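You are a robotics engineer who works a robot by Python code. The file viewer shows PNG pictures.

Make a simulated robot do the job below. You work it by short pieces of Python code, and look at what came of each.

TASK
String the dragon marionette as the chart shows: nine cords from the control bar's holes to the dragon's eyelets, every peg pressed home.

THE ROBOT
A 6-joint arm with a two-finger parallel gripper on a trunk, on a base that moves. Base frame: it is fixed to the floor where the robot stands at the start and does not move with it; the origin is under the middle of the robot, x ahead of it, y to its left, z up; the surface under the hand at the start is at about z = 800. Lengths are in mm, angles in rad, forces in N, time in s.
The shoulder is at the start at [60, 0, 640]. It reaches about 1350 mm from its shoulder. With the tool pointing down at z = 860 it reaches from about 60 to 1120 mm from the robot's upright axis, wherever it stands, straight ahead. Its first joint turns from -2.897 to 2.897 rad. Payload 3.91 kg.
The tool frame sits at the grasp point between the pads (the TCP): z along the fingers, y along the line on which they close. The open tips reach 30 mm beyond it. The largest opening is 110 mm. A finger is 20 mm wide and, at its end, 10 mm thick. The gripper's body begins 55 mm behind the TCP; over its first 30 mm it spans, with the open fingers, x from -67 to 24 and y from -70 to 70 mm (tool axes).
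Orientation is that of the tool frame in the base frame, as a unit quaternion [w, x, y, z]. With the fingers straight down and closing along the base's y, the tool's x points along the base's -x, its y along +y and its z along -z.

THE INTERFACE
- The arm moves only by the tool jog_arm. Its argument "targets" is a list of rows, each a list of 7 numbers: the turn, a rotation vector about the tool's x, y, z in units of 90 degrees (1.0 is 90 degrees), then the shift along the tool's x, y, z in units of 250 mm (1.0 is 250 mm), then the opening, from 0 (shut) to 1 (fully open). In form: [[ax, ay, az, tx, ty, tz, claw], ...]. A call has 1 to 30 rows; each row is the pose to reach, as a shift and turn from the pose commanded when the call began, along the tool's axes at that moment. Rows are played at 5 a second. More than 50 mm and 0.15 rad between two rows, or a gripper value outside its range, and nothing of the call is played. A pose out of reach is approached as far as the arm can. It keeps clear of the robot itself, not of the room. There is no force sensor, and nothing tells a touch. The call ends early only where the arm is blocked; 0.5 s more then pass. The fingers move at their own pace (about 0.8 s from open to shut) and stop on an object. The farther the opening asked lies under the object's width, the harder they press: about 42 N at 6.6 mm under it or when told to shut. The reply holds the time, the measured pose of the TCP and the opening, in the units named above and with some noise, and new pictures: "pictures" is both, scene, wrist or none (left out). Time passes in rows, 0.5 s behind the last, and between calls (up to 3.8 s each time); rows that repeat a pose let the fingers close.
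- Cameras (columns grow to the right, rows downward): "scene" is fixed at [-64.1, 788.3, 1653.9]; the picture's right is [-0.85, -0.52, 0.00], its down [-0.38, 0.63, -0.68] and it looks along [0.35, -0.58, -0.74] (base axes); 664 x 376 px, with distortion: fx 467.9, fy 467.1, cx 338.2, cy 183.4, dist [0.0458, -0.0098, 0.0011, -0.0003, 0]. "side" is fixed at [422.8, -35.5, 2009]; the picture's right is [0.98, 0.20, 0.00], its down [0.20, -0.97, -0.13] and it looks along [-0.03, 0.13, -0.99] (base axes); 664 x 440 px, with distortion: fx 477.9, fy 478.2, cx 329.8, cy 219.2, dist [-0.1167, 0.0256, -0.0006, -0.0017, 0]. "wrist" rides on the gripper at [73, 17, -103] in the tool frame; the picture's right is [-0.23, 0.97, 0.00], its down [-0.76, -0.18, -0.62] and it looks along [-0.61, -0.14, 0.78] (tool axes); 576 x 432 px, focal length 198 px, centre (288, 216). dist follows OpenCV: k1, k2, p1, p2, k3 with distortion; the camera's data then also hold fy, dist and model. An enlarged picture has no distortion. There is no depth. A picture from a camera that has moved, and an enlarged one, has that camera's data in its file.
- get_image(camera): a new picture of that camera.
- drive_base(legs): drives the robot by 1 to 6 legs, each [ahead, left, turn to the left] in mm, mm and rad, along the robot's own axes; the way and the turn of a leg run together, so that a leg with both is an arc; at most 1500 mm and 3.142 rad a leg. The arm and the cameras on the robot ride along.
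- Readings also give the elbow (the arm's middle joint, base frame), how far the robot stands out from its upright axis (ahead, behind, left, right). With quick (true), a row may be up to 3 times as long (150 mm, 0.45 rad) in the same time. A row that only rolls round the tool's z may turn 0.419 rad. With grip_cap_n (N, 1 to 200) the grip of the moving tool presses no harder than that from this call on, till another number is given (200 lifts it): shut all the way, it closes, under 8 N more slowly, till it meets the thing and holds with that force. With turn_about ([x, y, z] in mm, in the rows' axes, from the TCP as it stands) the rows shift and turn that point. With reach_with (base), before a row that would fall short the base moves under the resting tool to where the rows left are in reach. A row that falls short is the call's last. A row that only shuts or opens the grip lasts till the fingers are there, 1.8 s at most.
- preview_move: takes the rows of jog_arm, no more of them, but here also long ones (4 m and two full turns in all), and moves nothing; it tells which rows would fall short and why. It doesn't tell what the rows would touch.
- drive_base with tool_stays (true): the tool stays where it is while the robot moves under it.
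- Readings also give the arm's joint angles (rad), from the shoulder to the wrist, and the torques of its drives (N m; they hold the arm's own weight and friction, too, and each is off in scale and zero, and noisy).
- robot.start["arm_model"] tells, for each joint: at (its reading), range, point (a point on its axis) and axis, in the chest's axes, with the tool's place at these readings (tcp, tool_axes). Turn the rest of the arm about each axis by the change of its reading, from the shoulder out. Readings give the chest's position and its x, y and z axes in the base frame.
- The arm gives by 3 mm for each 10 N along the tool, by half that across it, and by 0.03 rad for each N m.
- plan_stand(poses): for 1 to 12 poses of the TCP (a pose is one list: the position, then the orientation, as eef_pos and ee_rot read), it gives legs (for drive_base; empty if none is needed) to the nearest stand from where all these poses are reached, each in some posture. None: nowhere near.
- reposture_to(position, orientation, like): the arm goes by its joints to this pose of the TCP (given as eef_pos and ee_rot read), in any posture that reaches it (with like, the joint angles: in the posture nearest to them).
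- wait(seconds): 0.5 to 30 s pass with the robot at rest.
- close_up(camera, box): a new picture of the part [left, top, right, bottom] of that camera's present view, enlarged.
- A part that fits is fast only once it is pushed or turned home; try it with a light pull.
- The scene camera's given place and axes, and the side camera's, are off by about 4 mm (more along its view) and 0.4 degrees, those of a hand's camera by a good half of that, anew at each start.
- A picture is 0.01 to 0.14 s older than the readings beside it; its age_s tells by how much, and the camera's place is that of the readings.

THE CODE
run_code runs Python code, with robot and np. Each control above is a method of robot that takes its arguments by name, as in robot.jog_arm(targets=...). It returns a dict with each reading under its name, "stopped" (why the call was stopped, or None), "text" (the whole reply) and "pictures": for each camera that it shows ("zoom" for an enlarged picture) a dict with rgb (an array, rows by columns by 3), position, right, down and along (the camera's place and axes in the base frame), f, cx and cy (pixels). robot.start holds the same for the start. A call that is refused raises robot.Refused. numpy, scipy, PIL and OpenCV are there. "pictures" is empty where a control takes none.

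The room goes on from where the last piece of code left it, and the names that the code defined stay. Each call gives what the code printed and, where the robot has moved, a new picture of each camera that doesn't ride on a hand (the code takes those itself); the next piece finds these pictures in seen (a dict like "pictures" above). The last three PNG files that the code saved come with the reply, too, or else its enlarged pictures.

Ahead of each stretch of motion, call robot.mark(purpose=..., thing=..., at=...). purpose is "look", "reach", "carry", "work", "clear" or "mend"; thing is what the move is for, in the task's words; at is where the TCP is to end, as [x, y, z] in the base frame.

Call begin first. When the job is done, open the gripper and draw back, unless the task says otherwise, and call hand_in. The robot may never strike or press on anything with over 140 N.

Request:
begin()

```text
The code runs in /workdir/runs/start0.
time_s: 0.0
eef_pos: [583.4, 105.4, 1067.1]
ee_rot: [-0.002, 0.0, 1.0, 0.0]
opening: 109.9
joint angles: [-0.199, -0.105, 0.0, 1.688, 0.0, 1.557, 0.199]
joint torques: [-0.11, -18.32, -0.53, -20.29, -0.08, 0.11, 0.06]
elbow: [42.4, -3.3, 1232.0]
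robot x, y, heading: [-1.6, -0.6, -0.003]
stands out: [703.0, 305.0, 305.0, 305.0]
chest position: [62.6, 0.4, 639.2]
chest axes: [[1.0, 0.0, -0.0025], [0.0, 1.0, -0.0003], [0.0025, 0.0003, 1.0]]
at 0 s; pictures: scene, side
```

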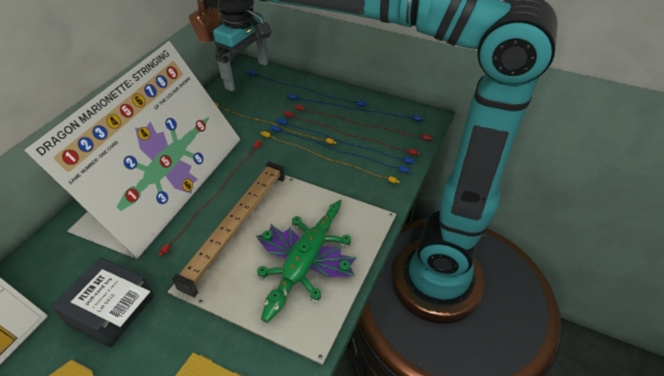

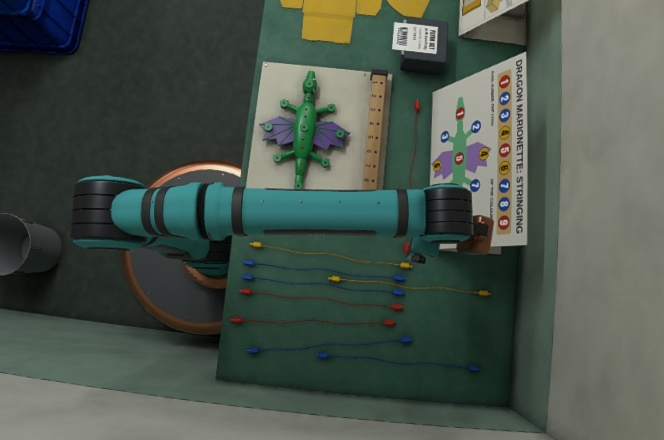

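```python
import numpy as np, cv2, json
from PIL import Image
print(robot.start.keys())
for k,v in robot.start.items():
    if k!='pictures': print(k, v)
for k,v in robot.start['pictures'].items():
    print(k,{a:(b if a!='rgb' else b.shape) for a,b in v.items()})
def zoom(cam,box,name=None):
    r=robot.close_up(camera=cam,box=box)
    p=r['pictures']['zoom']
    if name: Image.fromarray(p['rgb']).save(name)
    return p
p=zoom('scene',[20,30,250,260],'a.png')
print({a:(b if a!='rgb' else b.shape) for a,b in p.items()})
p=zoom('scene',[160,150,400,370],'b.png')
p=zoom('side',[240,50,420,200],'c.png')
```

```text
dict_keys(['stopped', 'text', 'time_s', 'eef_pos', 'ee_rot', 'opening', 'joint angles', 'joint torques', 'elbow', 'robot x, y, heading', 'stands out', 'chest position', 'chest axes', 'pictures', 'arm_model'])
stopped None
text time_s: 0.0
eef_pos: [583.4, 105.4, 1067.1]
ee_rot: [-0.002, 0.0, 1.0, 0.0]
opening: 109.9
joint angles: [-0.199, -0.105, 0.0, 1.688, 0.0, 1.557, 0.199]
joint torques: [-0.11, -18.32, -0.53, -20.29, -0.08, 0.11, 0.06]
elbow: [42.4, -3.3, 1232.0]
robot x, y, heading: [-1.6, -0.6, -0.003]
stands out: [703.0, 305.0, 305.0, 305.0]
chest position: [62.6, 0.4, 639.2]
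chest axes: [[1.0, 0.0, -0.0025], [0.0, 1.0, -0.0003], [0.0025, 0.0003, 1.0]]
time_s 0.0
eef_pos [583.4, 105.4, 1067.1]
ee_rot [-0.002, 0.0, 1.0, 0.0]
opening 109.9
joint angles [-0.199, -0.105, 0.0, 1.688, 0.0, 1.557, 0.199]
joint torques [-0.11, -18.32, -0.53, -20.29, -0.08, 0.11, 0.06]
elbow [42.4, -3.3, 1232.0]
robot x, y, heading [-1.6, -0.6, -0.003]
stands out [703.0, 305.0, 305.0, 305.0]
chest position [62.6, 0.4, 639.2]
chest axes [[1.0, 0.0, -0.0025], [0.0, 1.0, -0.0003], [0.0025, 0.0003, 1.0]]
arm_model {'at': [-0.19914, -0.10437, 0.0, 1.68704, -0.00035, 1.55753, 0.19914], 'range': [[-2.86234, 2.86234], [-1.46608, 2.05949], [0.0, 0.0], [0.03491, 2.56563], [-2.86234, 2.86234], [-2.00713, 2.00713], [-3.00197, 3.00197]], 'point': [[-1.2, -0.2, -149.3], [-1.6, -0.2, 0.7], [-20.2, -3.9, 177.5], [-18.6, -3.5, 595.0], [153.5, 31.2, 639.6], [518.2, 104.8, 636.2], [518.5, 104.8, 566.2]], 'axis': [[0.0025, 0.0003, -1.0], [-0.1978, 0.9802, -0.0002], [0.0, 0.0, 0.0], [-0.1978, 0.9802, -0.0002], [0.9802, 0.1978, -0.0093], [-0.1978, 0.9802, -0.0006], [0.004, 0.0002, -1.0]], 'slides': [False, False, False, False, False, False, False], 'tcp': [519.0, 104.9, 431.2], 'tool_axes': [[-1.0, 0.0, -0.004], [0.0, 1.0, 0.0002], [0.004, 0.0002, -1.0]]}
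scene {'position': array([ -64.1,  788.3, 1653.9]), 'right': array([-0.8525, -0.5227,  0.    ]), 'down': array([-0.3843,  0.6267, -0.6779]), 'along': array([ 0.3543, -0.5779, -0.7352]), 'f': 467.9, 'cx': 338.2, 'cy': 183.4, 'fy': 467.1, 'dist': array([ 0.0458, -0.0098,  0.0011, -0.0003,  0.    ]), 'model': 'radial', 'age_s': 0.094, 'rgb': (376, 664, 3)}
wrist {'position': array([ 511.7,  122.6, 1171.4]), 'right': array([2.265e-01, 9.740e-01, 6.000e-04]), 'down': array([ 0.7617, -0.1775,  0.623 ]), 'along': array([ 0.6069, -0.1407, -0.7822]), 'f': 198.3, 'cx': 288.0, 'cy': 216.0, 'age_s': 0.031, 'rgb': (432, 576, 3)}
side {'position': array([ 422.8,  -35.5, 2009. ]), 'right': array([0.979, 0.204, 0.   ]), 'down': array([ 0.2022, -0.9705, -0.1312]), 'along': array([-0.0268,  0.1284, -0.9914]), 'f': 477.9, 'cx': 329.8, 'cy': 219.2, 'fy': 478.2, 'dist': array([-0.1167,  0.0256, -0.0006, -0.0017,  0.    ]), 'model': 'radial', 'age_s': 0.071, 'rgb': (440, 664, 3)}
{'position': array([ -64.1,  788.3, 1653.9]), 'right': array([-0.8525, -0.5227,  0.    ]), 'down': array([-0.3843,  0.6267, -0.6779]), 'along': array([ 0.3543, -0.5779, -0.7352]), 'f': 768.5, 'cx': 557.0, 'cy': 251.0, 'age_s': 0.094, 'rgb': (377, 664, 3)}
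at 0 s; pictures: a.png, b.png, c.png
```

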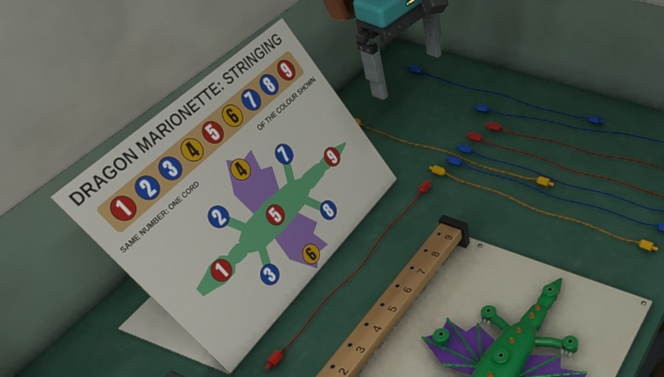

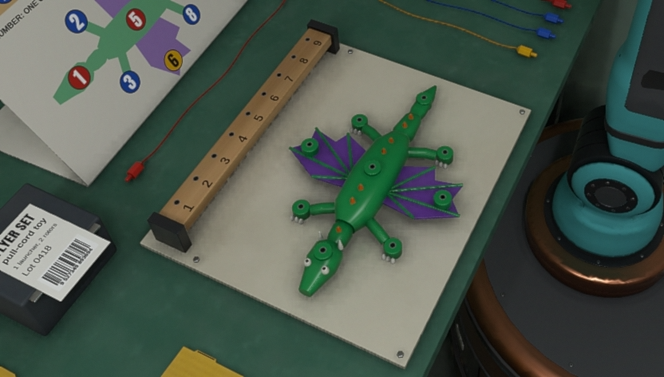

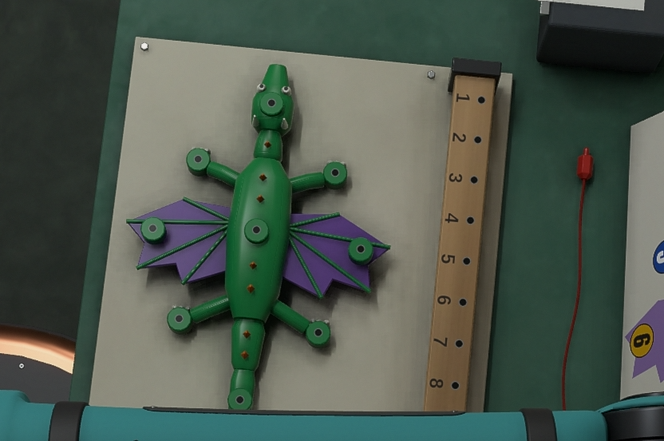

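```python
w=robot.get_image(camera='wrist')['pictures']['wrist']
Image.fromarray(w['rgb']).resize((1152,864),Image.LANCZOS).save('a.png')
p=zoom('side',[220,230,370,370],'b.png')
p=zoom('side',[365,230,510,385],'c.png')
```

```text
at 0 s; pictures: a.png, b.png, c.png
```

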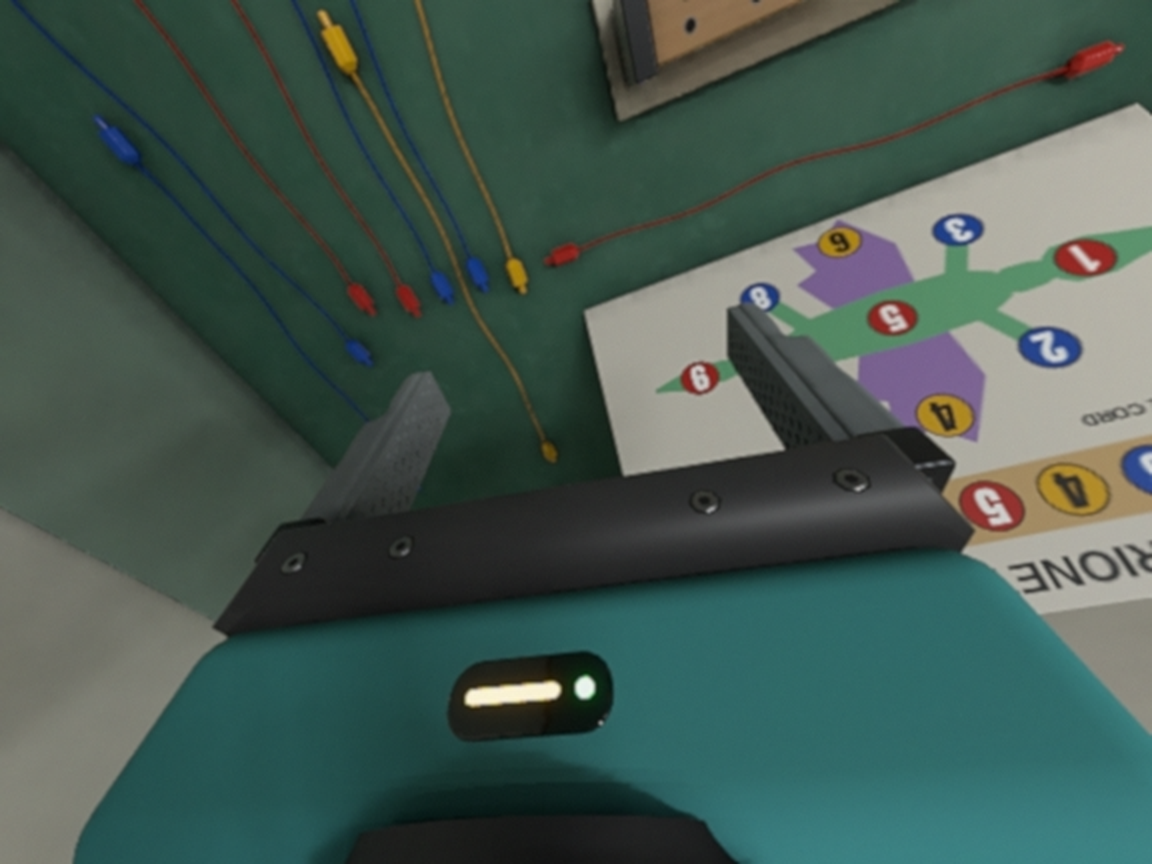

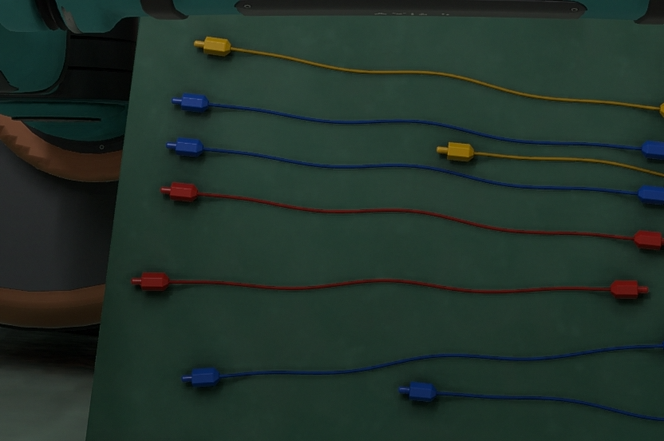

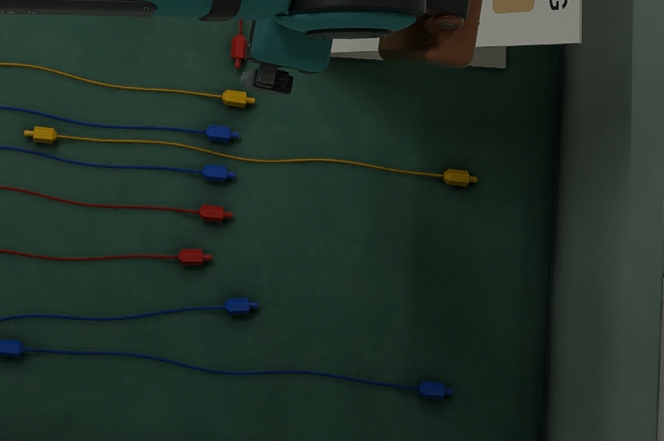

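```python
p=zoom('scene',[370,140,430,190],'a.png')
p=zoom('side',[390,80,450,125],'b.png')
p=zoom('side',[420,45,540,250],'c.png')
```

```text
at 0 s; pictures: a.png, b.png, c.png
```

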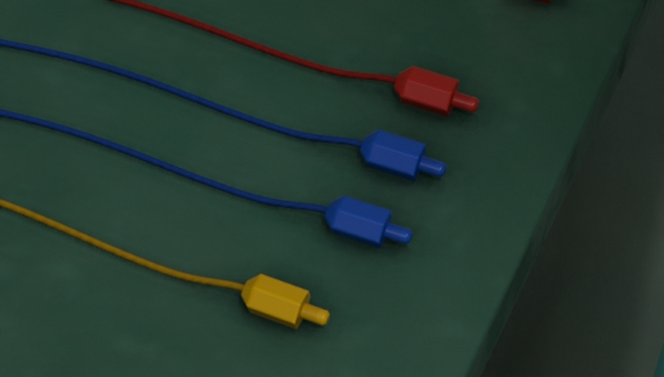

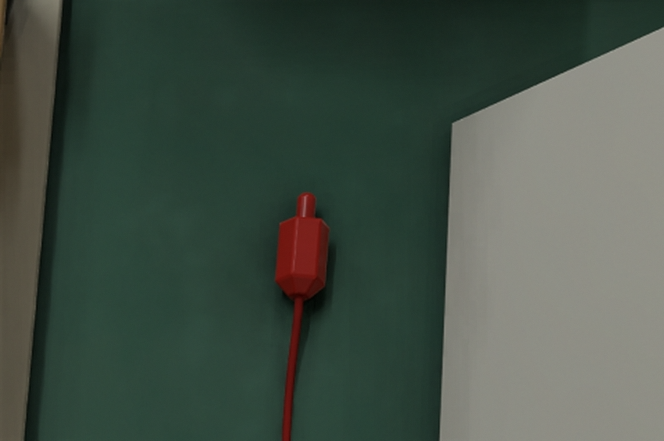

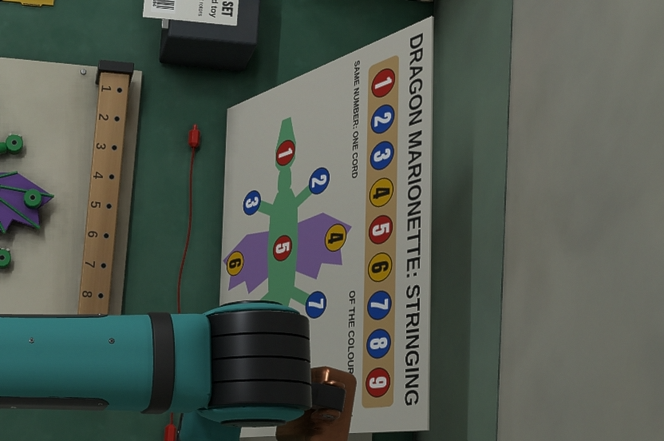

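```python
from scipy.spatial.transform import Rotation as Rot
from scipy.optimize import least_squares
np.set_printoptions(precision=3,suppress=True,linewidth=160)
for i in range(4):
    r=robot.get_image(camera='wrist'); p=r['pictures']['wrist']
    print([k for k in r.keys()], p['position'],p['right'].tolist(),p['along'].tolist(),p['age_s'])
print(r['text'])
CAM={k:{a:b for a,b in v.items() if a!='rgb'} for k,v in robot.start['pictures'].items()}
def proj(p,P):
    P=np.asarray(P,float); d=P-p['position']
    x=d@p['right']/(d@p['along']); y=d@p['down']/(d@p['along'])
    if 'dist' in p:
        k1,k2,p1,p2,k3=p['dist']; r2=x*x+y*y; s=1+k1*r2+k2*r2*r2+k3*r2**3
        x,y=x*s+2*p1*x*y+p2*(r2+2*x*x), y*s+p1*(r2+2*y*y)+2*p2*x*y
    return np.stack([p['cx']+p['f']*x,p['cy']+p.get('fy',p['f'])*y],-1)
def ray(p,uv):
    uv=np.asarray(uv,float)
    if 'dist' in p:
        K=np.array([[p['f'],0,p['cx']],[0,p['fy'],p['cy']],[0,0,1]])
        x,y=cv2.undistortPoints(uv.reshape(1,1,2),K,np.array(p['dist']))[0,0]
    else: x,y=(uv[0]-p['cx'])/p['f'],(uv[1]-p['cy'])/p['f']
    d=x*p['right']+y*p['down']+p['along']; return d/np.linalg.norm(d)
def onz(p,uv,z):
    d=ray(p,uv); return p['position']+d*(z-p['position'][2])/d[2]
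def tri(obs):
    A=np.zeros((3,3));b=np.zeros(3)
    for p,uv in obs:
        d=ray(p,uv);M=np.eye(3)-np.outer(d,d);A+=M;b+=M@p['position']
    X=np.linalg.solve(A,b)
    return X,[np.linalg.norm(np.cross(X-p['position'],ray(p,uv))) for p,uv in obs]
z1=zoom('side',[300,55,411,128],'a.png'); print({a:b for a,b in z1.items() if a!='rgb'})
z2=zoom('scene',[160,240,271,303],'b.png'); print({a:b for a,b in z2.items() if a!='rgb'})
z3=zoom('scene',[250,240,361,303],'c.png')
```

```text
['stopped', 'text', 'taken', 'pictures'] [ 511.7  122.6 1171.4] [0.2265, 0.974, 0.0006] [0.6069, -0.1407, -0.7822] 0.031
['stopped', 'text', 'taken', 'pictures'] [ 511.7  122.6 1171.4] [0.2265, 0.974, 0.0006] [0.6069, -0.1407, -0.7822] 0.031
['stopped', 'text', 'taken', 'pictures'] [ 511.7  122.6 1171.4] [0.2265, 0.974, 0.0006] [0.6069, -0.1407, -0.7822] 0.031
['stopped', 'text', 'taken', 'pictures'] [ 511.7  122.6 1171.4] [0.2265, 0.974, 0.0006] [0.6069, -0.1407, -0.7822] 0.031
taken
{'position': array([ 422.8,  -35.5, 2009. ]), 'right': array([0.979, 0.204, 0.   ]), 'down': array([ 0.202, -0.971, -0.131]), 'along': array([-0.027,  0.128, -0.991]), 'f': 2792.2, 'cx': 178.2, 'cy': 975.4, 'age_s': 0.071}
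{'position': array([ -64.1,  788.3, 1653.9]), 'right': array([-0.853, -0.523,  0.   ]), 'down': array([-0.384,  0.627, -0.678]), 'along': array([ 0.354, -0.578, -0.735]), 'f': 2796.9, 'cx': 1060.2, 'cy': -335.9, 'age_s': 0.094}
at 0 s; pictures: a.png, b.png, c.png
```

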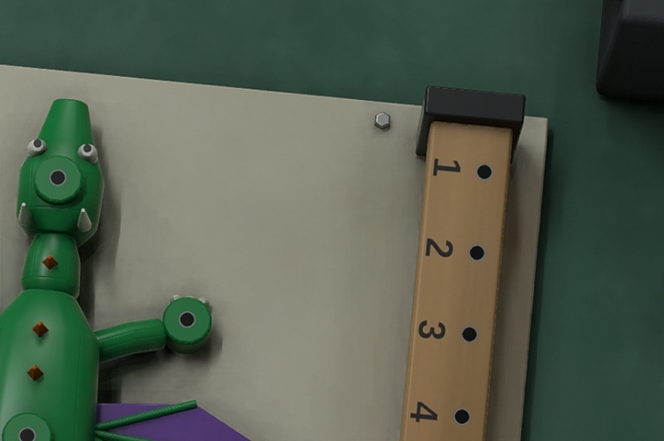

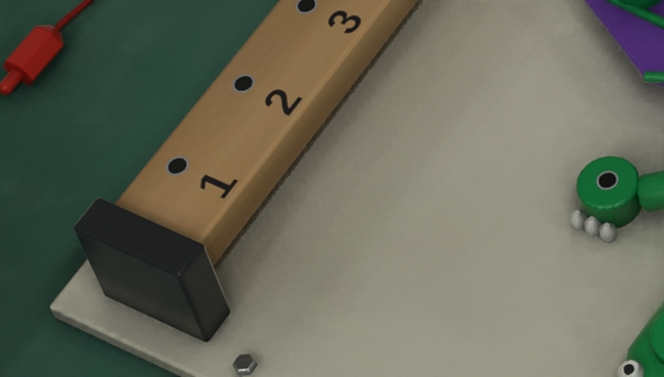

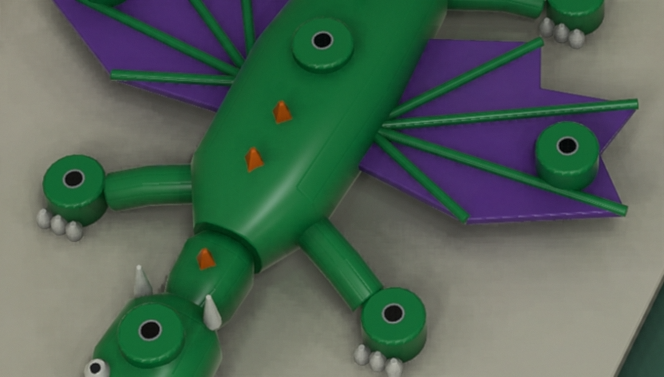

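```python
def zoom_at(cam,P,base=None,w=None):
    c=base if base is not None else CAM[cam]
    W,H={'scene':(664,376),'side':(664,440),'wrist':(576,432)}[cam]
    w=w or W/6; h=w*H/W
    u,v=proj(c,P)
    l=min(max(u-w/2,0),W-w); t=min(max(v-h/2,0),H-h)
    return zoom(cam,[int(round(l)),int(round(t)),int(round(l+w)),int(round(t+h))])
def dark_center(p,uv,R=16,show=False):
    im=p['rgb'].astype(float); g=im.max(2)
    u,v=int(round(uv[0])),int(round(uv[1]))
    x0,y0=max(u-R,0),max(v-R,0)
    sub=g[y0:v+R+1,x0:u+R+1]
    sub=cv2.resize(sub,None,fx=4,fy=4,interpolation=cv2.INTER_CUBIC)
    lo=np.percentile(sub,3); hi=np.percentile(sub,60); th=lo+0.45*(hi-lo)
    n,lab,st,cen=cv2.connectedComponentsWithStats((sub<th).astype(np.uint8))
    best=None
    for i in range(1,n):
        x,y,w,h,a=st[i]
        if x==0 or y==0 or x+w>=sub.shape[1] or y+h>=sub.shape[0] or a<300: continue
        if a/(w*h)<0.55: continue
        c=(cen[i]+0.5)/4-0.5+[x0,y0]
        dd=np.linalg.norm(c-uv)
        if best is None or dd<best[0]: best=(dd,c,np.sqrt(a/np.pi)/2)
    return None if best is None else (best[1],best[2])
# rough pixels from the earlier enlarged pictures
zs=zoom('scene',[160,150,400,370]); zt=zoom('side',[240,50,420,200])
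sc={'b1':(177,203),'b2':(195,180),'b3':(213,157),'b4':(231,135),'b5':(247,114),'b6':(262,94),'b7':(278,75),'b8':(292,56),'b9':(306,38),
 'd1':(323,251),'d2':(301,207),'d3':(394,246),'d4':(310,145),'d5':(372,167),'d6':(444,196),'d7':(359,121),'d8':(445,154),'d9':(423,97)}
sd={'b1':(481,99),'b2':(477,139),'b3':(474,180),'b4':(470,220),'b5':(466,261),'b6':(462,302),'b7':(459,343),'b8':(455,385),
 'd1':(271,103),'d2':(335,173),'d3':(198,159),'d4':(360,249),'d5':(256,230),'d6':(153,229),'d7':(318,332),'d8':(179,318),'d9':(240,399)}
OBS={}
H0={}
for k in sc:
    OBS[k]={}
    for cam,zz,tab in (('scene',zs,sc),('side',zt,sd)):
        if k not in tab: continue
        P=onz(zz,tab[k],830)
        p=zoom_at(cam,P)
        r=dark_center(p,proj(p,P),R=18)
        if r is None: print('none',k,cam); continue
        OBS[k][cam]=({a:b for a,b in p.items() if a!='rgb'},r[0],r[1])
    if len(OBS[k])==2:
        X,e=tri([(o[0],o[1]) for o in OBS[k].values()]); H0[k]=X
        print(k,X,np.round(e,2),[round(o[2]/o[0]['f']*np.linalg.norm(X-o[0]['position']),2) for o in OBS[k].values()])
```

```text
b1 [456.2   498.378 838.498] [8.08 8.08] [np.float64(6.06), np.float64(6.36)]
b2 [460.204 461.371 838.147] [8.3 8.3] [np.float64(5.89), np.float64(6.33)]
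b3 [464.253 424.338 837.884] [8.5 8.5] [np.float64(5.76), np.float64(6.28)]
b4 [468.354 387.346 837.381] [8.63 8.63] [np.float64(5.61), np.float64(6.25)]
b5 [472.52  350.321 837.017] [8.77 8.77] [np.float64(5.5), np.float64(6.2)]
b6 [476.446 313.369 836.868] [8.97 8.97] [np.float64(5.33), np.float64(6.15)]
b7 [480.699 276.266 836.226] [9.09 9.09] [np.float64(5.21), np.float64(6.16)]
b8 [484.79  239.201 835.633] [9.29 9.29] [np.float64(5.21), np.float64(6.14)]
d1 [273.192 457.645 835.936] [8.08 8.08] [np.float64(5.82), np.float64(6.17)]
d2 [340.651 414.76  812.72 ] [8.46 8.46] [np.float64(5.66), np.float64(6.1)]
d3 [216.672 400.922 813.686] [8.34 8.34] [np.float64(5.75), np.float64(6.16)]
d4 [378.758 344.01  829.906] [8.81 8.81] [np.float64(5.32), np.float64(6.06)]
d5 [286.153 337.794 843.312] [8.62 8.62] [np.float64(5.36), np.float64(6.11)]
d6 [194.756 323.514 831.741] [8.65 8.65] [np.float64(5.48), np.float64(6.14)]
d7 [356.819 266.81  811.319] [9.23 9.23] [np.float64(5.24), np.float64(6.03)]
d8 [232.745 252.98  812.419] [9.14 9.14] [np.float64(5.35), np.float64(6.11)]
d9 [302.228 191.884 815.332] [9.61 9.61] [np.float64(5.15), np.float64(6.04)]
at 0 s; pictures: 052_zoom.png, 053_zoom.png, 054_zoom.png
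```

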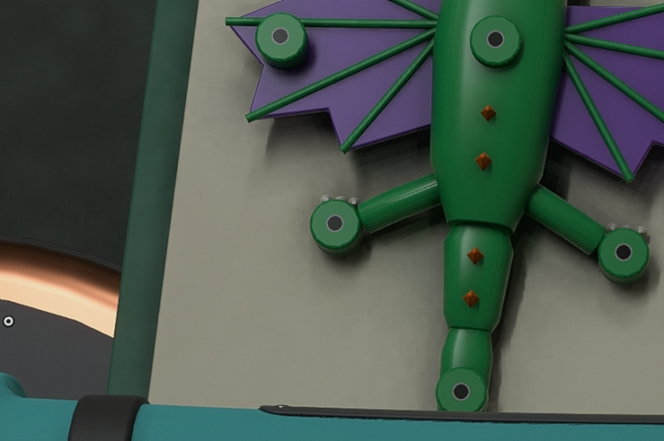

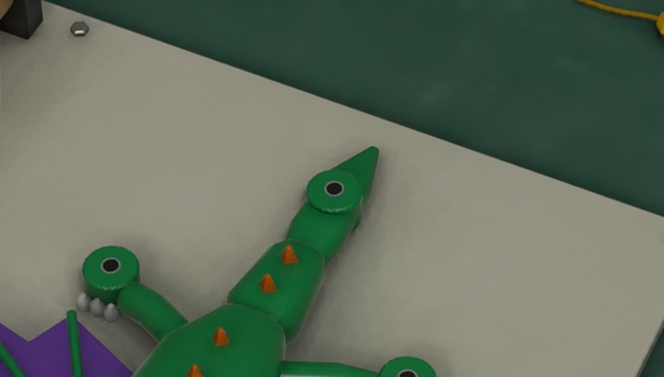

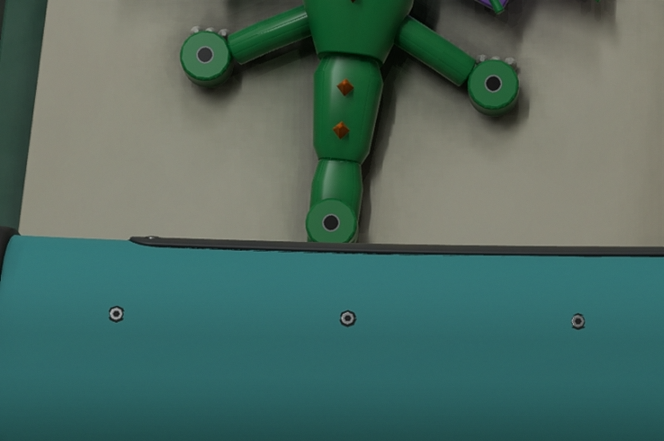

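```python
def show(p,uv,R=60,s=5,grid=True):
    im=p['rgb']; u,v=int(round(uv[0])),int(round(uv[1]))
    pad=cv2.copyMakeBorder(im,R*2,R*2,R*2,R*2,cv2.BORDER_CONSTANT)
    sub=pad[v+R:v+3*R,u+R:u+3*R]
    sub=np.clip((sub/255.)**0.65*255,0,255).astype(np.uint8)
    sub=cv2.resize(sub,None,fx=s,fy=s,interpolation=cv2.INTER_CUBIC)
    if grid:
        for x in range((u-R)//10*10+10,u+R,10):
            X=int((x-(u-R)+0.5)*s); cv2.line(sub,(X,0),(X,6),(255,255,255),1)
            if x%20==0: cv2.putText(sub,str(x),(X-12,18),cv2.FONT_HERSHEY_SIMPLEX,0.4,(255,255,255),1)
        for y in range((v-R)//10*10+10,v+R,10):
            Y=int((y-(v-R)+0.5)*s); cv2.line(sub,(0,Y),(6,Y),(255,255,255),1)
            if y%20==0: cv2.putText(sub,str(y),(8,Y+4),cv2.FONT_HERSHEY_SIMPLEX,0.4,(255,255,255),1)
    return sub
def save(name,ims,ncol=None):
    if not isinstance(ims,list): ims=[ims]
    ncol=ncol or len(ims)
    h=max(i.shape[0] for i in ims); w=max(i.shape[1] for i in ims)
    nr=(len(ims)+ncol-1)//ncol
    out=np.zeros((h*nr,w*ncol,3),np.uint8)
    for k,i in enumerate(ims): out[k//ncol*h:k//ncol*h+i.shape[0],k%ncol*w:k%ncol*w+i.shape[1]]=i
    Image.fromarray(out).save(name)
ims=[]
for cam,uv in (('side',(257,245)),('side',(335,279)),('scene',(393,181)),('scene',(166,248)),('wrist',(168,23)),('wrist',(547,30))):
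    P=onz(CAM[cam],uv,800); p=zoom_at(cam,P); ims.append(show(p,proj(p,P),R=100 if cam=='wrist' else 50,s=2 if cam=='wrist' else 4)); print(cam,P,p['f'])
save('a.png',ims,3)
p=zoom('scene',[180,0,300,100]); save('b.png',cv2.resize(p['rgb'],None,fx=1.5,fy=1.5))
p=zoom('wrist',[140,130,430,280]); save('c.png',cv2.resize(p['rgb'],None,fx=1.5,fy=1.5))
```

```text
side [222.607  18.672 800.   ] 2821.8
side [433.883 -24.691 800.   ] 2818.6
scene [235.218  38.722 800.   ] 2831.3
scene [567.99  477.946 800.   ] 2840.9
wrist [439.098 -26.438 800.   ] 1189.8
wrist [562.899 475.552 800.   ] 1189.8
at 0 s; pictures: a.png, b.png, c.png
```

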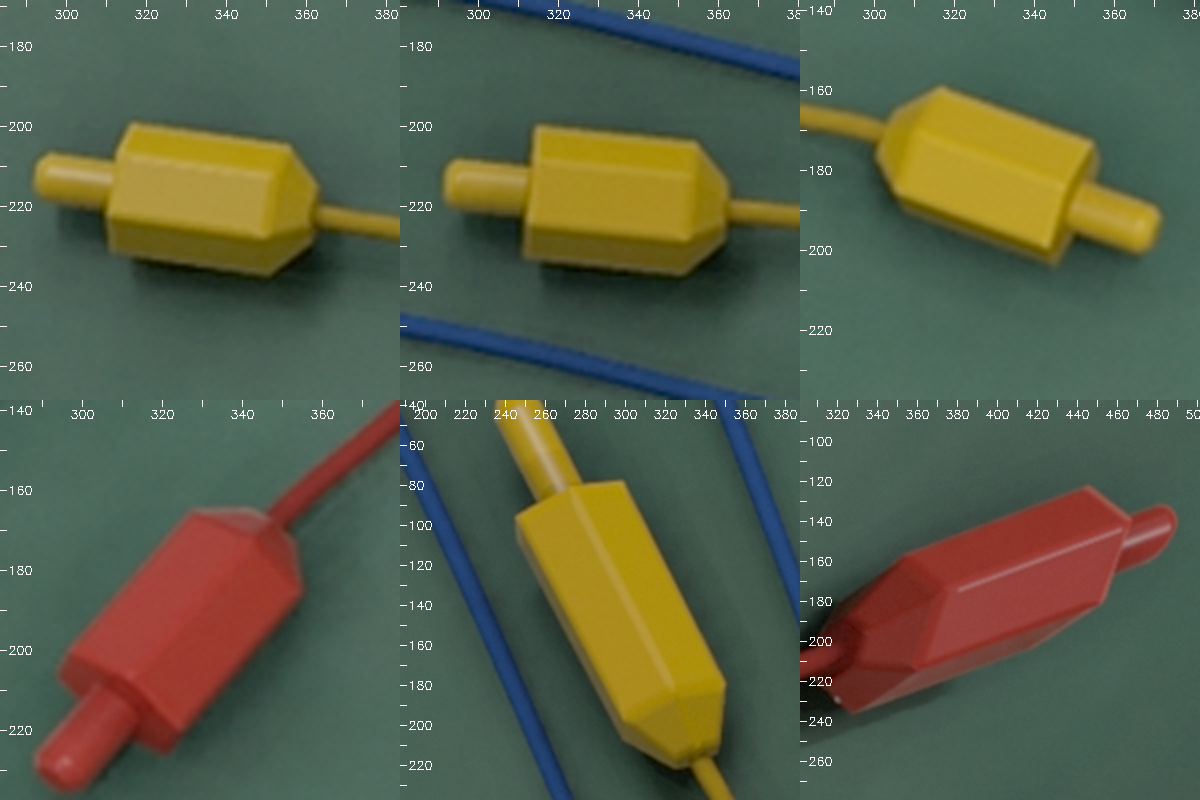

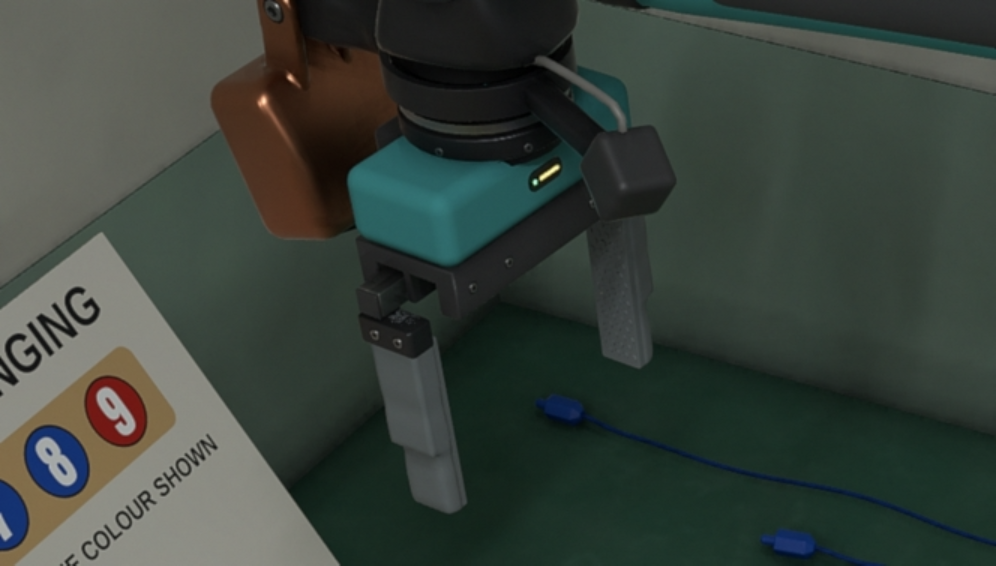

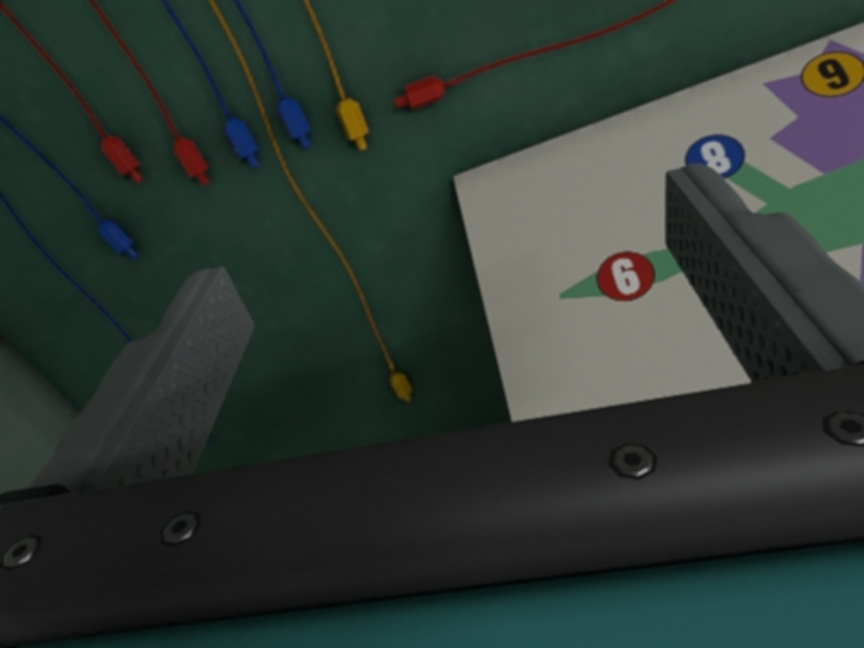

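```python
from scipy.ndimage import map_coordinates
from scipy.spatial import ConvexHull
SH=dict(R=7.3,Lb=17.2,Lc=4.6,Rc=3.2,rp=2.75,Lp=8.8,ch=1.2)
def peg_verts(sh):
    an=np.arange(6)*np.pi/3; c=np.stack([np.cos(an),np.sin(an)],1)
    body=np.vstack([np.c_[c*sh['R'],np.zeros(6)],np.c_[c*sh['R'],-np.ones(6)*sh['Lb']],np.c_[c*sh['Rc'],-np.ones(6)*(sh['Lb']+sh['Lc'])]])
    an=np.arange(24)*np.pi/12; c=np.stack([np.cos(an),np.sin(an)],1)
    pin=np.vstack([np.c_[c*sh['rp'],np.zeros(24)],np.c_[c*sh['rp'],np.ones(24)*(sh['Lp']-sh['ch'])],np.c_[c*(sh['rp']-sh['ch']*0.8),np.ones(24)*sh['Lp']]])
    return np.vstack([body,pin])   # peg frame: origin at shoulder, z to the pin
def inside(poly,pt,m=0): return cv2.pointPolygonTest(poly.astype(np.float32),(float(pt[0]),float(pt[1])),True)>-m
def contour(p,S,R,sh,step=3.0):
    V=peg_verts(sh); uv=proj(p,S+V@R.T)
    hb=ConvexHull(uv[:18]).vertices; hp=ConvexHull(uv[18:]).vertices+18
    out=[]
    for h,o in ((hb,hp),(hp,hb)):
        cen=uv[h].mean(0)
        for i,j in zip(h,np.roll(h,-1)):
            d=uv[j]-uv[i]; L=np.linalg.norm(d)
            n=np.array([d[1],-d[0]])/max(L,1e-9)
            if n@(uv[i]-cen)<0: n=-n
            k=max(int(L/step),1 if L>0.8 else 0)
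            for t in (np.arange(k)+0.5)/max(k,1):
                q=uv[i]+t*d
                if inside(uv[o],q,1.5): continue
                out.append((i,j,t,n[0],n[1],q[0],q[1]))
    return np.array(out)
def pegness(c,col):
    c=c.astype(float); r,g,b=c[...,0],c[...,1],c[...,2]; s=r+g+b+25
    if col=='r': return (r-1.55*np.maximum(g,b))/s*3.0
    if col=='y': return (np.minimum(r,g*1.25)-2.2*b)/s*2.6-np.clip((g-r)/s,0,1)*6
    if col=='b': return (b-1.15*g-0.9*r)/s*3.5
def edges(p,C,col,W,sig=1.0):
    im=p.get('_f')
    if im is None: im=p['_f']=cv2.GaussianBlur(p['rgb'].astype(np.float32),(0,0),0.7)
    ts=np.arange(-W-4,W+4.01,0.5)
    X=C[:,5:6]+C[:,3:4]*ts; Y=C[:,6:7]+C[:,4:5]*ts
    prof=np.stack([map_coordinates(im[...,k],[Y,X],order=1,mode='nearest') for k in range(3)],-1)
    pg=pegness(prof,col)
    off=np.full(len(C),np.nan)
    for n in range(len(C)):
        if X[n].min()<0 or Y[n].min()<0 or X[n].max()>im.shape[1]-1 or Y[n].max()>im.shape[0]-1: continue
        a=np.clip(pg[n],-0.1,0.35); g=a[:-8]-a[8:]; tt=ts[4:-4]
        g2=g*np.exp(-0.5*(tt/(W*1.2))**2); k=np.argmax(g2)
        if g[k]<0.18: continue
        pk=np.where(g>=g[k]*0.9)[0]; pk=pk[abs(pk-k)<8]; k=int(round(pk.mean()))+4
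        lo,hi=max(k-7,0),min(k+6,len(ts)-1)
        ci,co=prof[n,lo],prof[n,hi]; d=ci-co
        if d@d<150: continue
        al=(prof[n,lo:hi+1]-co)@d/(d@d)
        cr=np.where((al[:-1]>=0.5)&(al[1:]<0.5))[0]
        if len(cr)==0: continue
        c=cr[0]; off[n]=ts[lo+c]+0.5*(al[c]-0.5)/(al[c]-al[c+1])
    return off
def fit_peg(views,S,R,col,free=(0,1,2,3,4,5),sh=None,shfree=(),Ws=(10,6,4,3,3),prior=None,mask=None):
    # free: 0-2 shift in base axes, 3-5 turn about peg axes
    sh=dict(sh or SH); S=np.array(S,float); R=np.array(R); free=list(free)
    for W in Ws:
        data=[]
        for p in views:
            C=contour(p,S,R,sh); off=edges(p,C,col,W); ok=~np.isnan(off)
            if mask is not None: ok&=mask(p,C)
            C=C[ok]; data.append((p,C,C[:,5:7]+C[:,3:5]*off[ok,None]))
        def unpack(x):
            d=np.zeros(6); d[free]=x[:len(free)]; s2=dict(sh)
            for k,v in zip(shfree,x[len(free):]): s2[k]+=v
            return S+d[:3],R@Rot.from_rotvec(d[3:]*0.1).as_matrix(),s2
        def res(x):
            S2,R2,s2=unpack(x); V=peg_verts(s2); o=[]
            for p,C,T in data:
                P=V[C[:,0].astype(int)]*(1-C[:,2:3])+V[C[:,1].astype(int)]*C[:,2:3]
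                o.append(((proj(p,S2+P@R2.T)-T)*C[:,3:5]).sum(1))
            o.append(x*0.05)
            if prior is not None: o.append(prior(S2,R2))
            return np.concatenate(o)
        s=least_squares(res,np.zeros(len(free)+len(shfree)),loss='soft_l1' if W>4 else 'cauchy',f_scale=max(W/5,0.6))
        S,R,sh=unpack(s.x)
    n=sum(len(d[1]) for d in data)
    return dict(S=S,R=R,sh=sh,n=n,rms=float(np.median(abs(s.fun[:n]))*1.48) if n else 9,data=data)
def draw_peg(p,S,R,sh=None,Rr=None,size=400,extra=None):
    V=peg_verts(sh or SH); uv=proj(p,S+V@R.T); c=(uv.min(0)+uv.max(0))/2
    Rr=Rr or int(np.ptp(uv,axis=0).max()*0.7)+4; s=size/(2*Rr)
    im=show(p,c,Rr,s); o=np.round(c)-Rr
    f=lambda q:tuple(int(x) for x in np.round((q-o+0.5)*s*8-4))
    for q in contour(p,S,R,sh or SH,2.5)[:,5:7]: cv2.circle(im,f(q),6,(255,255,255),-1,cv2.LINE_AA,3)
    for q in uv[:12]: cv2.circle(im,f(q),10,(0,255,255),-1,cv2.LINE_AA,3)
    if extra is not None:
        for q in proj(p,np.atleast_2d(extra)): cv2.circle(im,f(q),9,(255,0,255),-1,cv2.LINE_AA,3)
    return im
def flatR(yaw):
    a=np.array([np.cos(yaw),np.sin(yaw),0]); x=np.cross([0,0,1],a); return np.c_[x,np.cross(a,x),a]
def blob_init(p,uv,col,z):
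    m=(pegness(cv2.GaussianBlur(p['rgb'],(0,0),1),col)>0.12).astype(np.uint8)
    sc_=p['f']/((onz(p,uv,z)-p['position'])@p['along'])
    k=int(7.5*sc_)|1
    m2=cv2.morphologyEx(m,cv2.MORPH_OPEN,cv2.getStructuringElement(cv2.MORPH_ELLIPSE,(k,k)))
    n,lab,st,cen=cv2.connectedComponentsWithStats(m2)
    i=1+np.argmin(np.linalg.norm(cen[1:]-uv,axis=1))
    return onz(p,cen[i],z)
# side-camera pixels of peg centres, rough pin headings (deg)
PEG0={'Y1a':((257,245),188),'Y1b':((406,266),5),'B1a':((250,263),188),'B1b':((399,279),8),'B2a':((249,278),188),'B2b':((398,293),8),
'Y2a':((335,279),190),'Y2b':((485,293),8),'R1a':((247,292),188),'R1b':((397,308),8),'R2a':((238,320),190),'R2b':((389,323),10),
'B3a':((254,350),195),'B3b':((406,340),8),'B4a':((323,355),190),'B4b':((473,368),8),'R3a':((417,105),98),'R3b':((407,248),-82)}
PF={}; ims=[]
for k,(uv,yw) in PEG0.items():
    col=k[0].lower(); P=onz(CAM['side'],uv,800); p=zoom_at('side',P); P=blob_init(p,proj(p,P),col,800)
    R=flatR(np.radians(yw)); f=fit_peg([p],P+R[:,2]*9.5,R,col,free=(0,1,4))
    PF[k]={'side':(p,f)}; ims.append(draw_peg(p,f['S'],f['R'],size=220))
    print(k,f['S'],round(np.degrees(np.arctan2(f['R'][1,2],f['R'][0,2])),1),f['n'],round(f['rms'],2))
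save('a.png',ims,6)
```

```text
Y1a [213.411  18.187 800.   ] -175.7 57 0.86
Y1b [609.54   44.547 800.   ] 4.6 57 0.72
B1a [205.861 -30.996 800.   ] -172.5 58 0.91
B1b [600.703  10.492 800.   ] 6.8 58 0.82
B2a [209.578 -67.037 800.   ] -172.0 58 0.89
B2b [604.458 -25.398 800.   ] 7.2 57 0.87
Y2a [425.695 -25.376 800.   ] -174.4 58 0.79
Y2b [820.56  15.61 800.  ] 6.4 56 0.71
R1a [ 213.351 -102.681  800.   ] -173.7 57 0.87
R1b [608.294 -61.404 800.   ] 6.9 57 0.72
R2a [ 206.837 -177.261  800.   ] -170.0 58 0.88
R2b [ 597.14  -102.683  800.   ] 11.4 58 0.65
B3a [ 263.654 -242.858  800.   ] -164.7 59 1.02
B3b [ 646.083 -135.9    800.   ] 15.5 58 0.98
B4a [ 434.723 -217.222  800.   ] -173.5 60 1.02
B4b [ 829.018 -173.824  800.   ] 7.2 54 0.72
R3a [555.482 475.443 800.   ] 95.4 52 0.86
R3b [596.469  80.905 800.   ] -84.7 58 0.79
at 0 s; pictures: a.png
```

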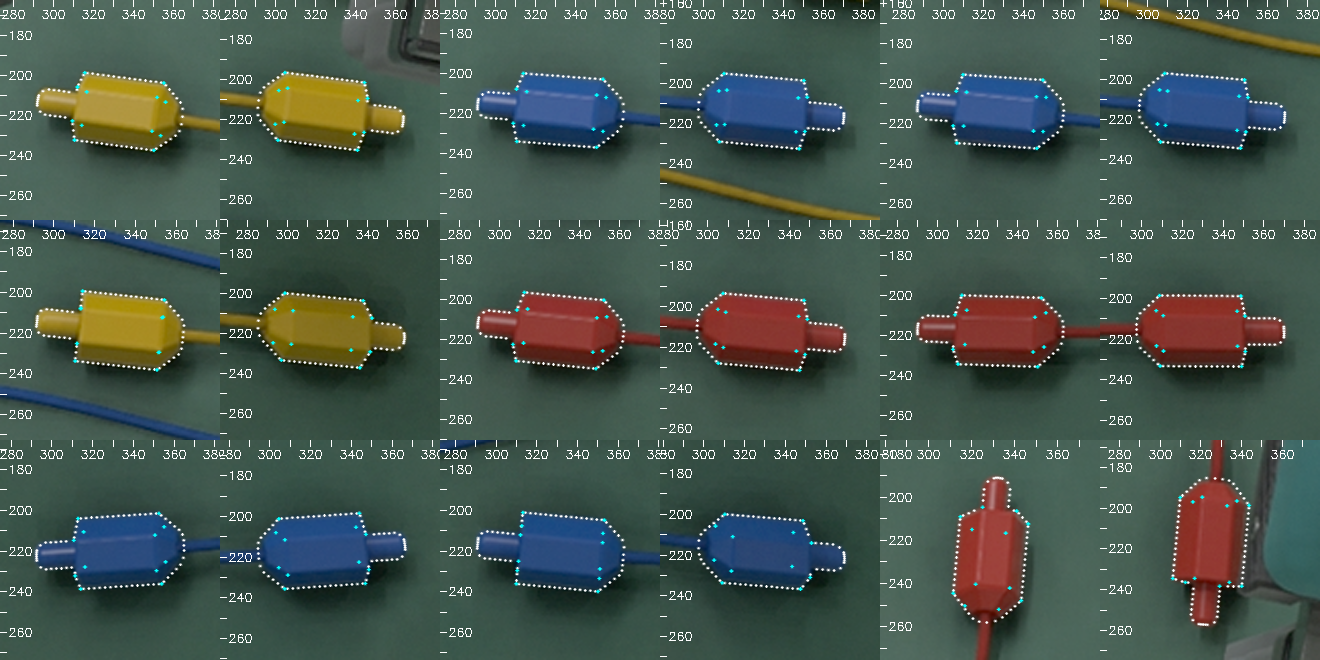

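```python
ims=[]
for cam in ('scene','wrist'):
    W,H={'scene':(664,376),'wrist':(576,432)}[cam]
    for k in PEG0:
        f0=PF[k]['side'][1]; col=k[0].lower(); C=f0['S']-f0['R'][:,2]*9.5
        uv=proj(CAM[cam],C)
        if not(8<uv[0]<W-8 and 5<uv[1]<H-5): continue
        if cam=='wrist' and k=='B4b': continue
        if cam=='scene' and k=='Y2b': continue
        off=np.array([11,12,0]) if cam=='scene' else np.zeros(3)
        p=zoom_at(cam,C+off)
        try:
            P=blob_init(p,proj(p,C+off),col,800)
            f=fit_peg([p],P+f0['R'][:,2]*9.5,f0['R'],col,free=(0,1,4))
        except Exception as e: print(k,cam,'fail',e); continue
        PF[k][cam]=(p,f); ims.append(draw_peg(p,f['S'],f['R'],size=200))
        print(cam,k,f['S']-f0['S'],round(np.degrees(np.arctan2(f['R'][1,2],f['R'][0,2])),1),f['n'],round(f['rms'],2))
save('a.png',ims,7)
```

```text
scene Y1a [15.86  16.332  0.   ] -179.0 58 1.68
scene Y1b [11.426 20.911 -0.   ] 3.0 53 0.96
scene B1a [16.476 17.254  0.   ] -178.2 58 1.66
scene B1b [11.345 21.494  0.   ] 5.1 52 1.14
scene B2a [16.809 17.928  0.   ] -178.4 56 1.49
scene B2b [11.276 22.459  0.   ] 5.1 48 0.85
scene Y2a [14.203 19.643  0.   ] -177.6 53 1.3
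scene R1a [16.654 18.676  0.   ] -177.6 55 1.38
scene R1b [11.423 23.069  0.   ] 5.1 48 0.76
scene R2a [16.77  20.982  0.   ] -166.9 54 1.12
scene R2b [11.578 23.623 -0.   ] 8.8 46 0.96
B3a scene fail attempt to get argmin of an empty sequence
scene B3b [11.051 24.616  0.   ] 11.1 45 1.66
scene B4a [14.39  24.841  0.   ] -179.0 46 1.46
scene B4b [ 8.653 28.133  0.   ] 4.2 44 1.36
scene R3a [11.338 14.399  0.   ] 98.2 70 1.14
scene R3b [11.442 19.868  0.   ] -81.8 55 1.08
wrist Y1b [7.812 0.846 0.   ] 3.9 87 0.59
wrist B1b [7.622 0.555 0.   ] 6.5 87 0.75
wrist B2b [7.725 0.172 0.   ] 6.5 86 0.68
wrist Y2a [ 5.955 -0.232  0.   ] -174.2 158 0.84
wrist Y2b [9.769 1.142 0.   ] 5.9 58 0.51
wrist R1b [ 7.939 -0.035  0.   ] 6.0 84 0.72
wrist R2b [ 7.823 -0.51   0.   ] 11.3 90 0.87
wrist B3b [ 8.156 -0.399  0.   ] 15.1 79 0.67
wrist B4a [ 6.337 -1.256  0.   ] -173.4 150 1.4
wrist R3a [5.804 5.405 0.   ] 96.5 140 1.85
wrist R3b [7.257 0.902 0.   ] -83.9 89 0.68
at 0 s; pictures: a.png
```

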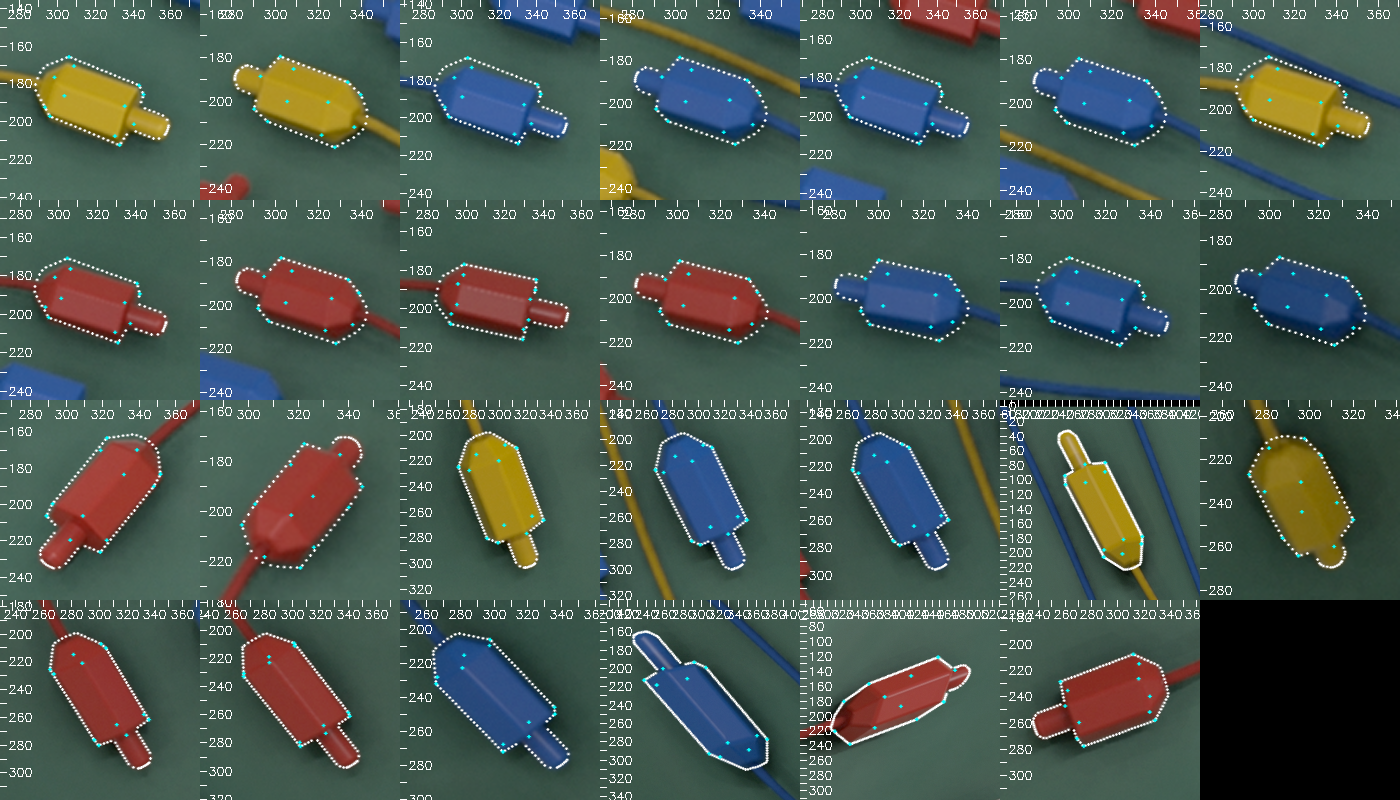

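```python
shs=[]
for k in PF:
    if 'wrist' in PF[k]:
        p,f0=PF[k]['wrist']
        f=fit_peg([p],f0['S'],f0['R'],k[0].lower(),free=(0,1,4),shfree=('R','Lb','Lc','Rc','rp','Lp'),Ws=(5,4,3))
        print(k,{a:round(float(b),2) for a,b in f['sh'].items()},round(f['rms'],2)); shs.append(f['sh'])
SH={a:float(np.median([s[a] for s in shs])) for a in SH}; print(SH)
for k in PF:
    for cam in PF[k]:
        p,f0=PF[k][cam]; R0=PF[k]['side'][1]['R']
        f=fit_peg([p],f0['S'],R0,k[0].lower(),free=(0,1,4),Ws=(6,4,3)); PF[k][cam]=(p,f)
    print(k,[(c,round(v[1]['rms'],2),round(float(np.degrees(np.arctan2(v[1]['R'][1,2],v[1]['R'][0,2]))),1)) for c,v in PF[k].items()])
ims=[]
for k,P in (('b9',[497,203,838]),('b8',[493,240,838])):
    p=zoom_at('wrist',P); ims.append(show(p,proj(p,P),150,2)); PF_=p
    OBS[k]['wrist_try']=p
save('a.png',ims)
```

```text
Y1b {'R': 7.16, 'Lb': 17.27, 'Lc': 4.09, 'Rc': 2.94, 'rp': 2.67, 'Lp': 8.94, 'ch': 1.2} 0.13
B1b {'R': 6.44, 'Lb': 17.71, 'Lc': 4.1, 'Rc': 2.11, 'rp': 2.48, 'Lp': 8.51, 'ch': 1.2} 0.58
B2b {'R': 6.77, 'Lb': 17.15, 'Lc': 3.85, 'Rc': 3.22, 'rp': 2.55, 'Lp': 8.78, 'ch': 1.2} 0.37
Y2a {'R': 6.81, 'Lb': 17.28, 'Lc': 4.33, 'Rc': 2.38, 'rp': 2.59, 'Lp': 9.12, 'ch': 1.2} 0.41
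Y2b {'R': 7.04, 'Lb': 16.74, 'Lc': 14.35, 'Rc': 2.92, 'rp': 2.64, 'Lp': 9.03, 'ch': 1.2} 0.25
R1b {'R': 7.12, 'Lb': 16.76, 'Lc': 4.38, 'Rc': 3.17, 'rp': 2.62, 'Lp': 8.95, 'ch': 1.2} 0.17
R2b {'R': 7.09, 'Lb': 17.31, 'Lc': 4.04, 'Rc': 3.01, 'rp': 2.63, 'Lp': 8.91, 'ch': 1.2} 0.13
B3b {'R': 6.76, 'Lb': 17.27, 'Lc': 3.9, 'Rc': 2.96, 'rp': 2.48, 'Lp': 8.83, 'ch': 1.2} 0.2
B4a {'R': 6.98, 'Lb': 17.33, 'Lc': 4.04, 'Rc': 3.02, 'rp': 2.5, 'Lp': 9.09, 'ch': 1.2} 0.17
R3a {'R': 7.08, 'Lb': 16.54, 'Lc': 6.94, 'Rc': 1.78, 'rp': 2.53, 'Lp': 9.23, 'ch': 1.2} 0.28
R3b {'R': 7.09, 'Lb': 17.31, 'Lc': 4.03, 'Rc': 2.98, 'rp': 2.67, 'Lp': 8.97, 'ch': 1.2} 0.22
{'R': 7.042371244758794, 'Lb': 17.273419874432335, 'Lc': 4.093076242424894, 'Rc': 2.9621592464727438, 'rp': 2.5927747203232, 'Lp': 8.952009502430442, 'ch': 1.2}
Y1a [('side', 0.17, -176.7), ('scene', 0.75, -175.7)]
Y1b [('side', 0.15, 4.0), ('scene', 0.47, 3.7), ('wrist', 0.42, 3.8)]
B1a [('side', 0.29, -174.1), ('scene', 1.4, -177.8)]
B1b [('side', 0.28, 6.2), ('scene', 1.13, 4.7), ('wrist', 0.61, 5.8)]
B2a [('side', 0.22, -173.9), ('scene', 1.65, -177.6)]
B2b [('side', 0.22, 6.2), ('scene', 0.95, 4.6), ('wrist', 0.68, 5.6)]
Y2a [('side', 0.16, -174.5), ('scene', 0.77, -174.8), ('wrist', 0.48, -173.7)]
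Y2b [('side', 0.14, 6.0), ('wrist', 0.36, 5.8)]
R1a [('side', 0.17, -174.2), ('scene', 0.97, -176.3)]
R1b [('side', 0.22, 6.3), ('scene', 0.73, 5.4), ('wrist', 0.36, 5.8)]
R2a [('side', 0.16, -169.5), ('scene', 0.71, -167.9)]
R2b [('side', 0.2, 11.0), ('scene', 0.82, 10.6), ('wrist', 0.21, 11.1)]
B3a [('side', 0.26, -164.3)]
B3b [('side', 0.34, 15.9), ('scene', 0.83, 12.9), ('wrist', 0.67, 15.9)]
B4a [('side', 0.39, -173.8), ('scene', 1.21, -176.1), ('wrist', 0.45, -173.6)]
B4b [('side', 0.25, 6.5), ('scene', 1.05, 3.7)]
R3a [('side', 0.29, 96.1), ('scene', 0.74, 97.2), ('wrist', 0.4, 96.5)]
R3b [('side', 0.5, -83.7), ('scene', 0.58, -82.9), ('wrist', 0.3, -83.7)]
at 0 s; pictures: a.png
```

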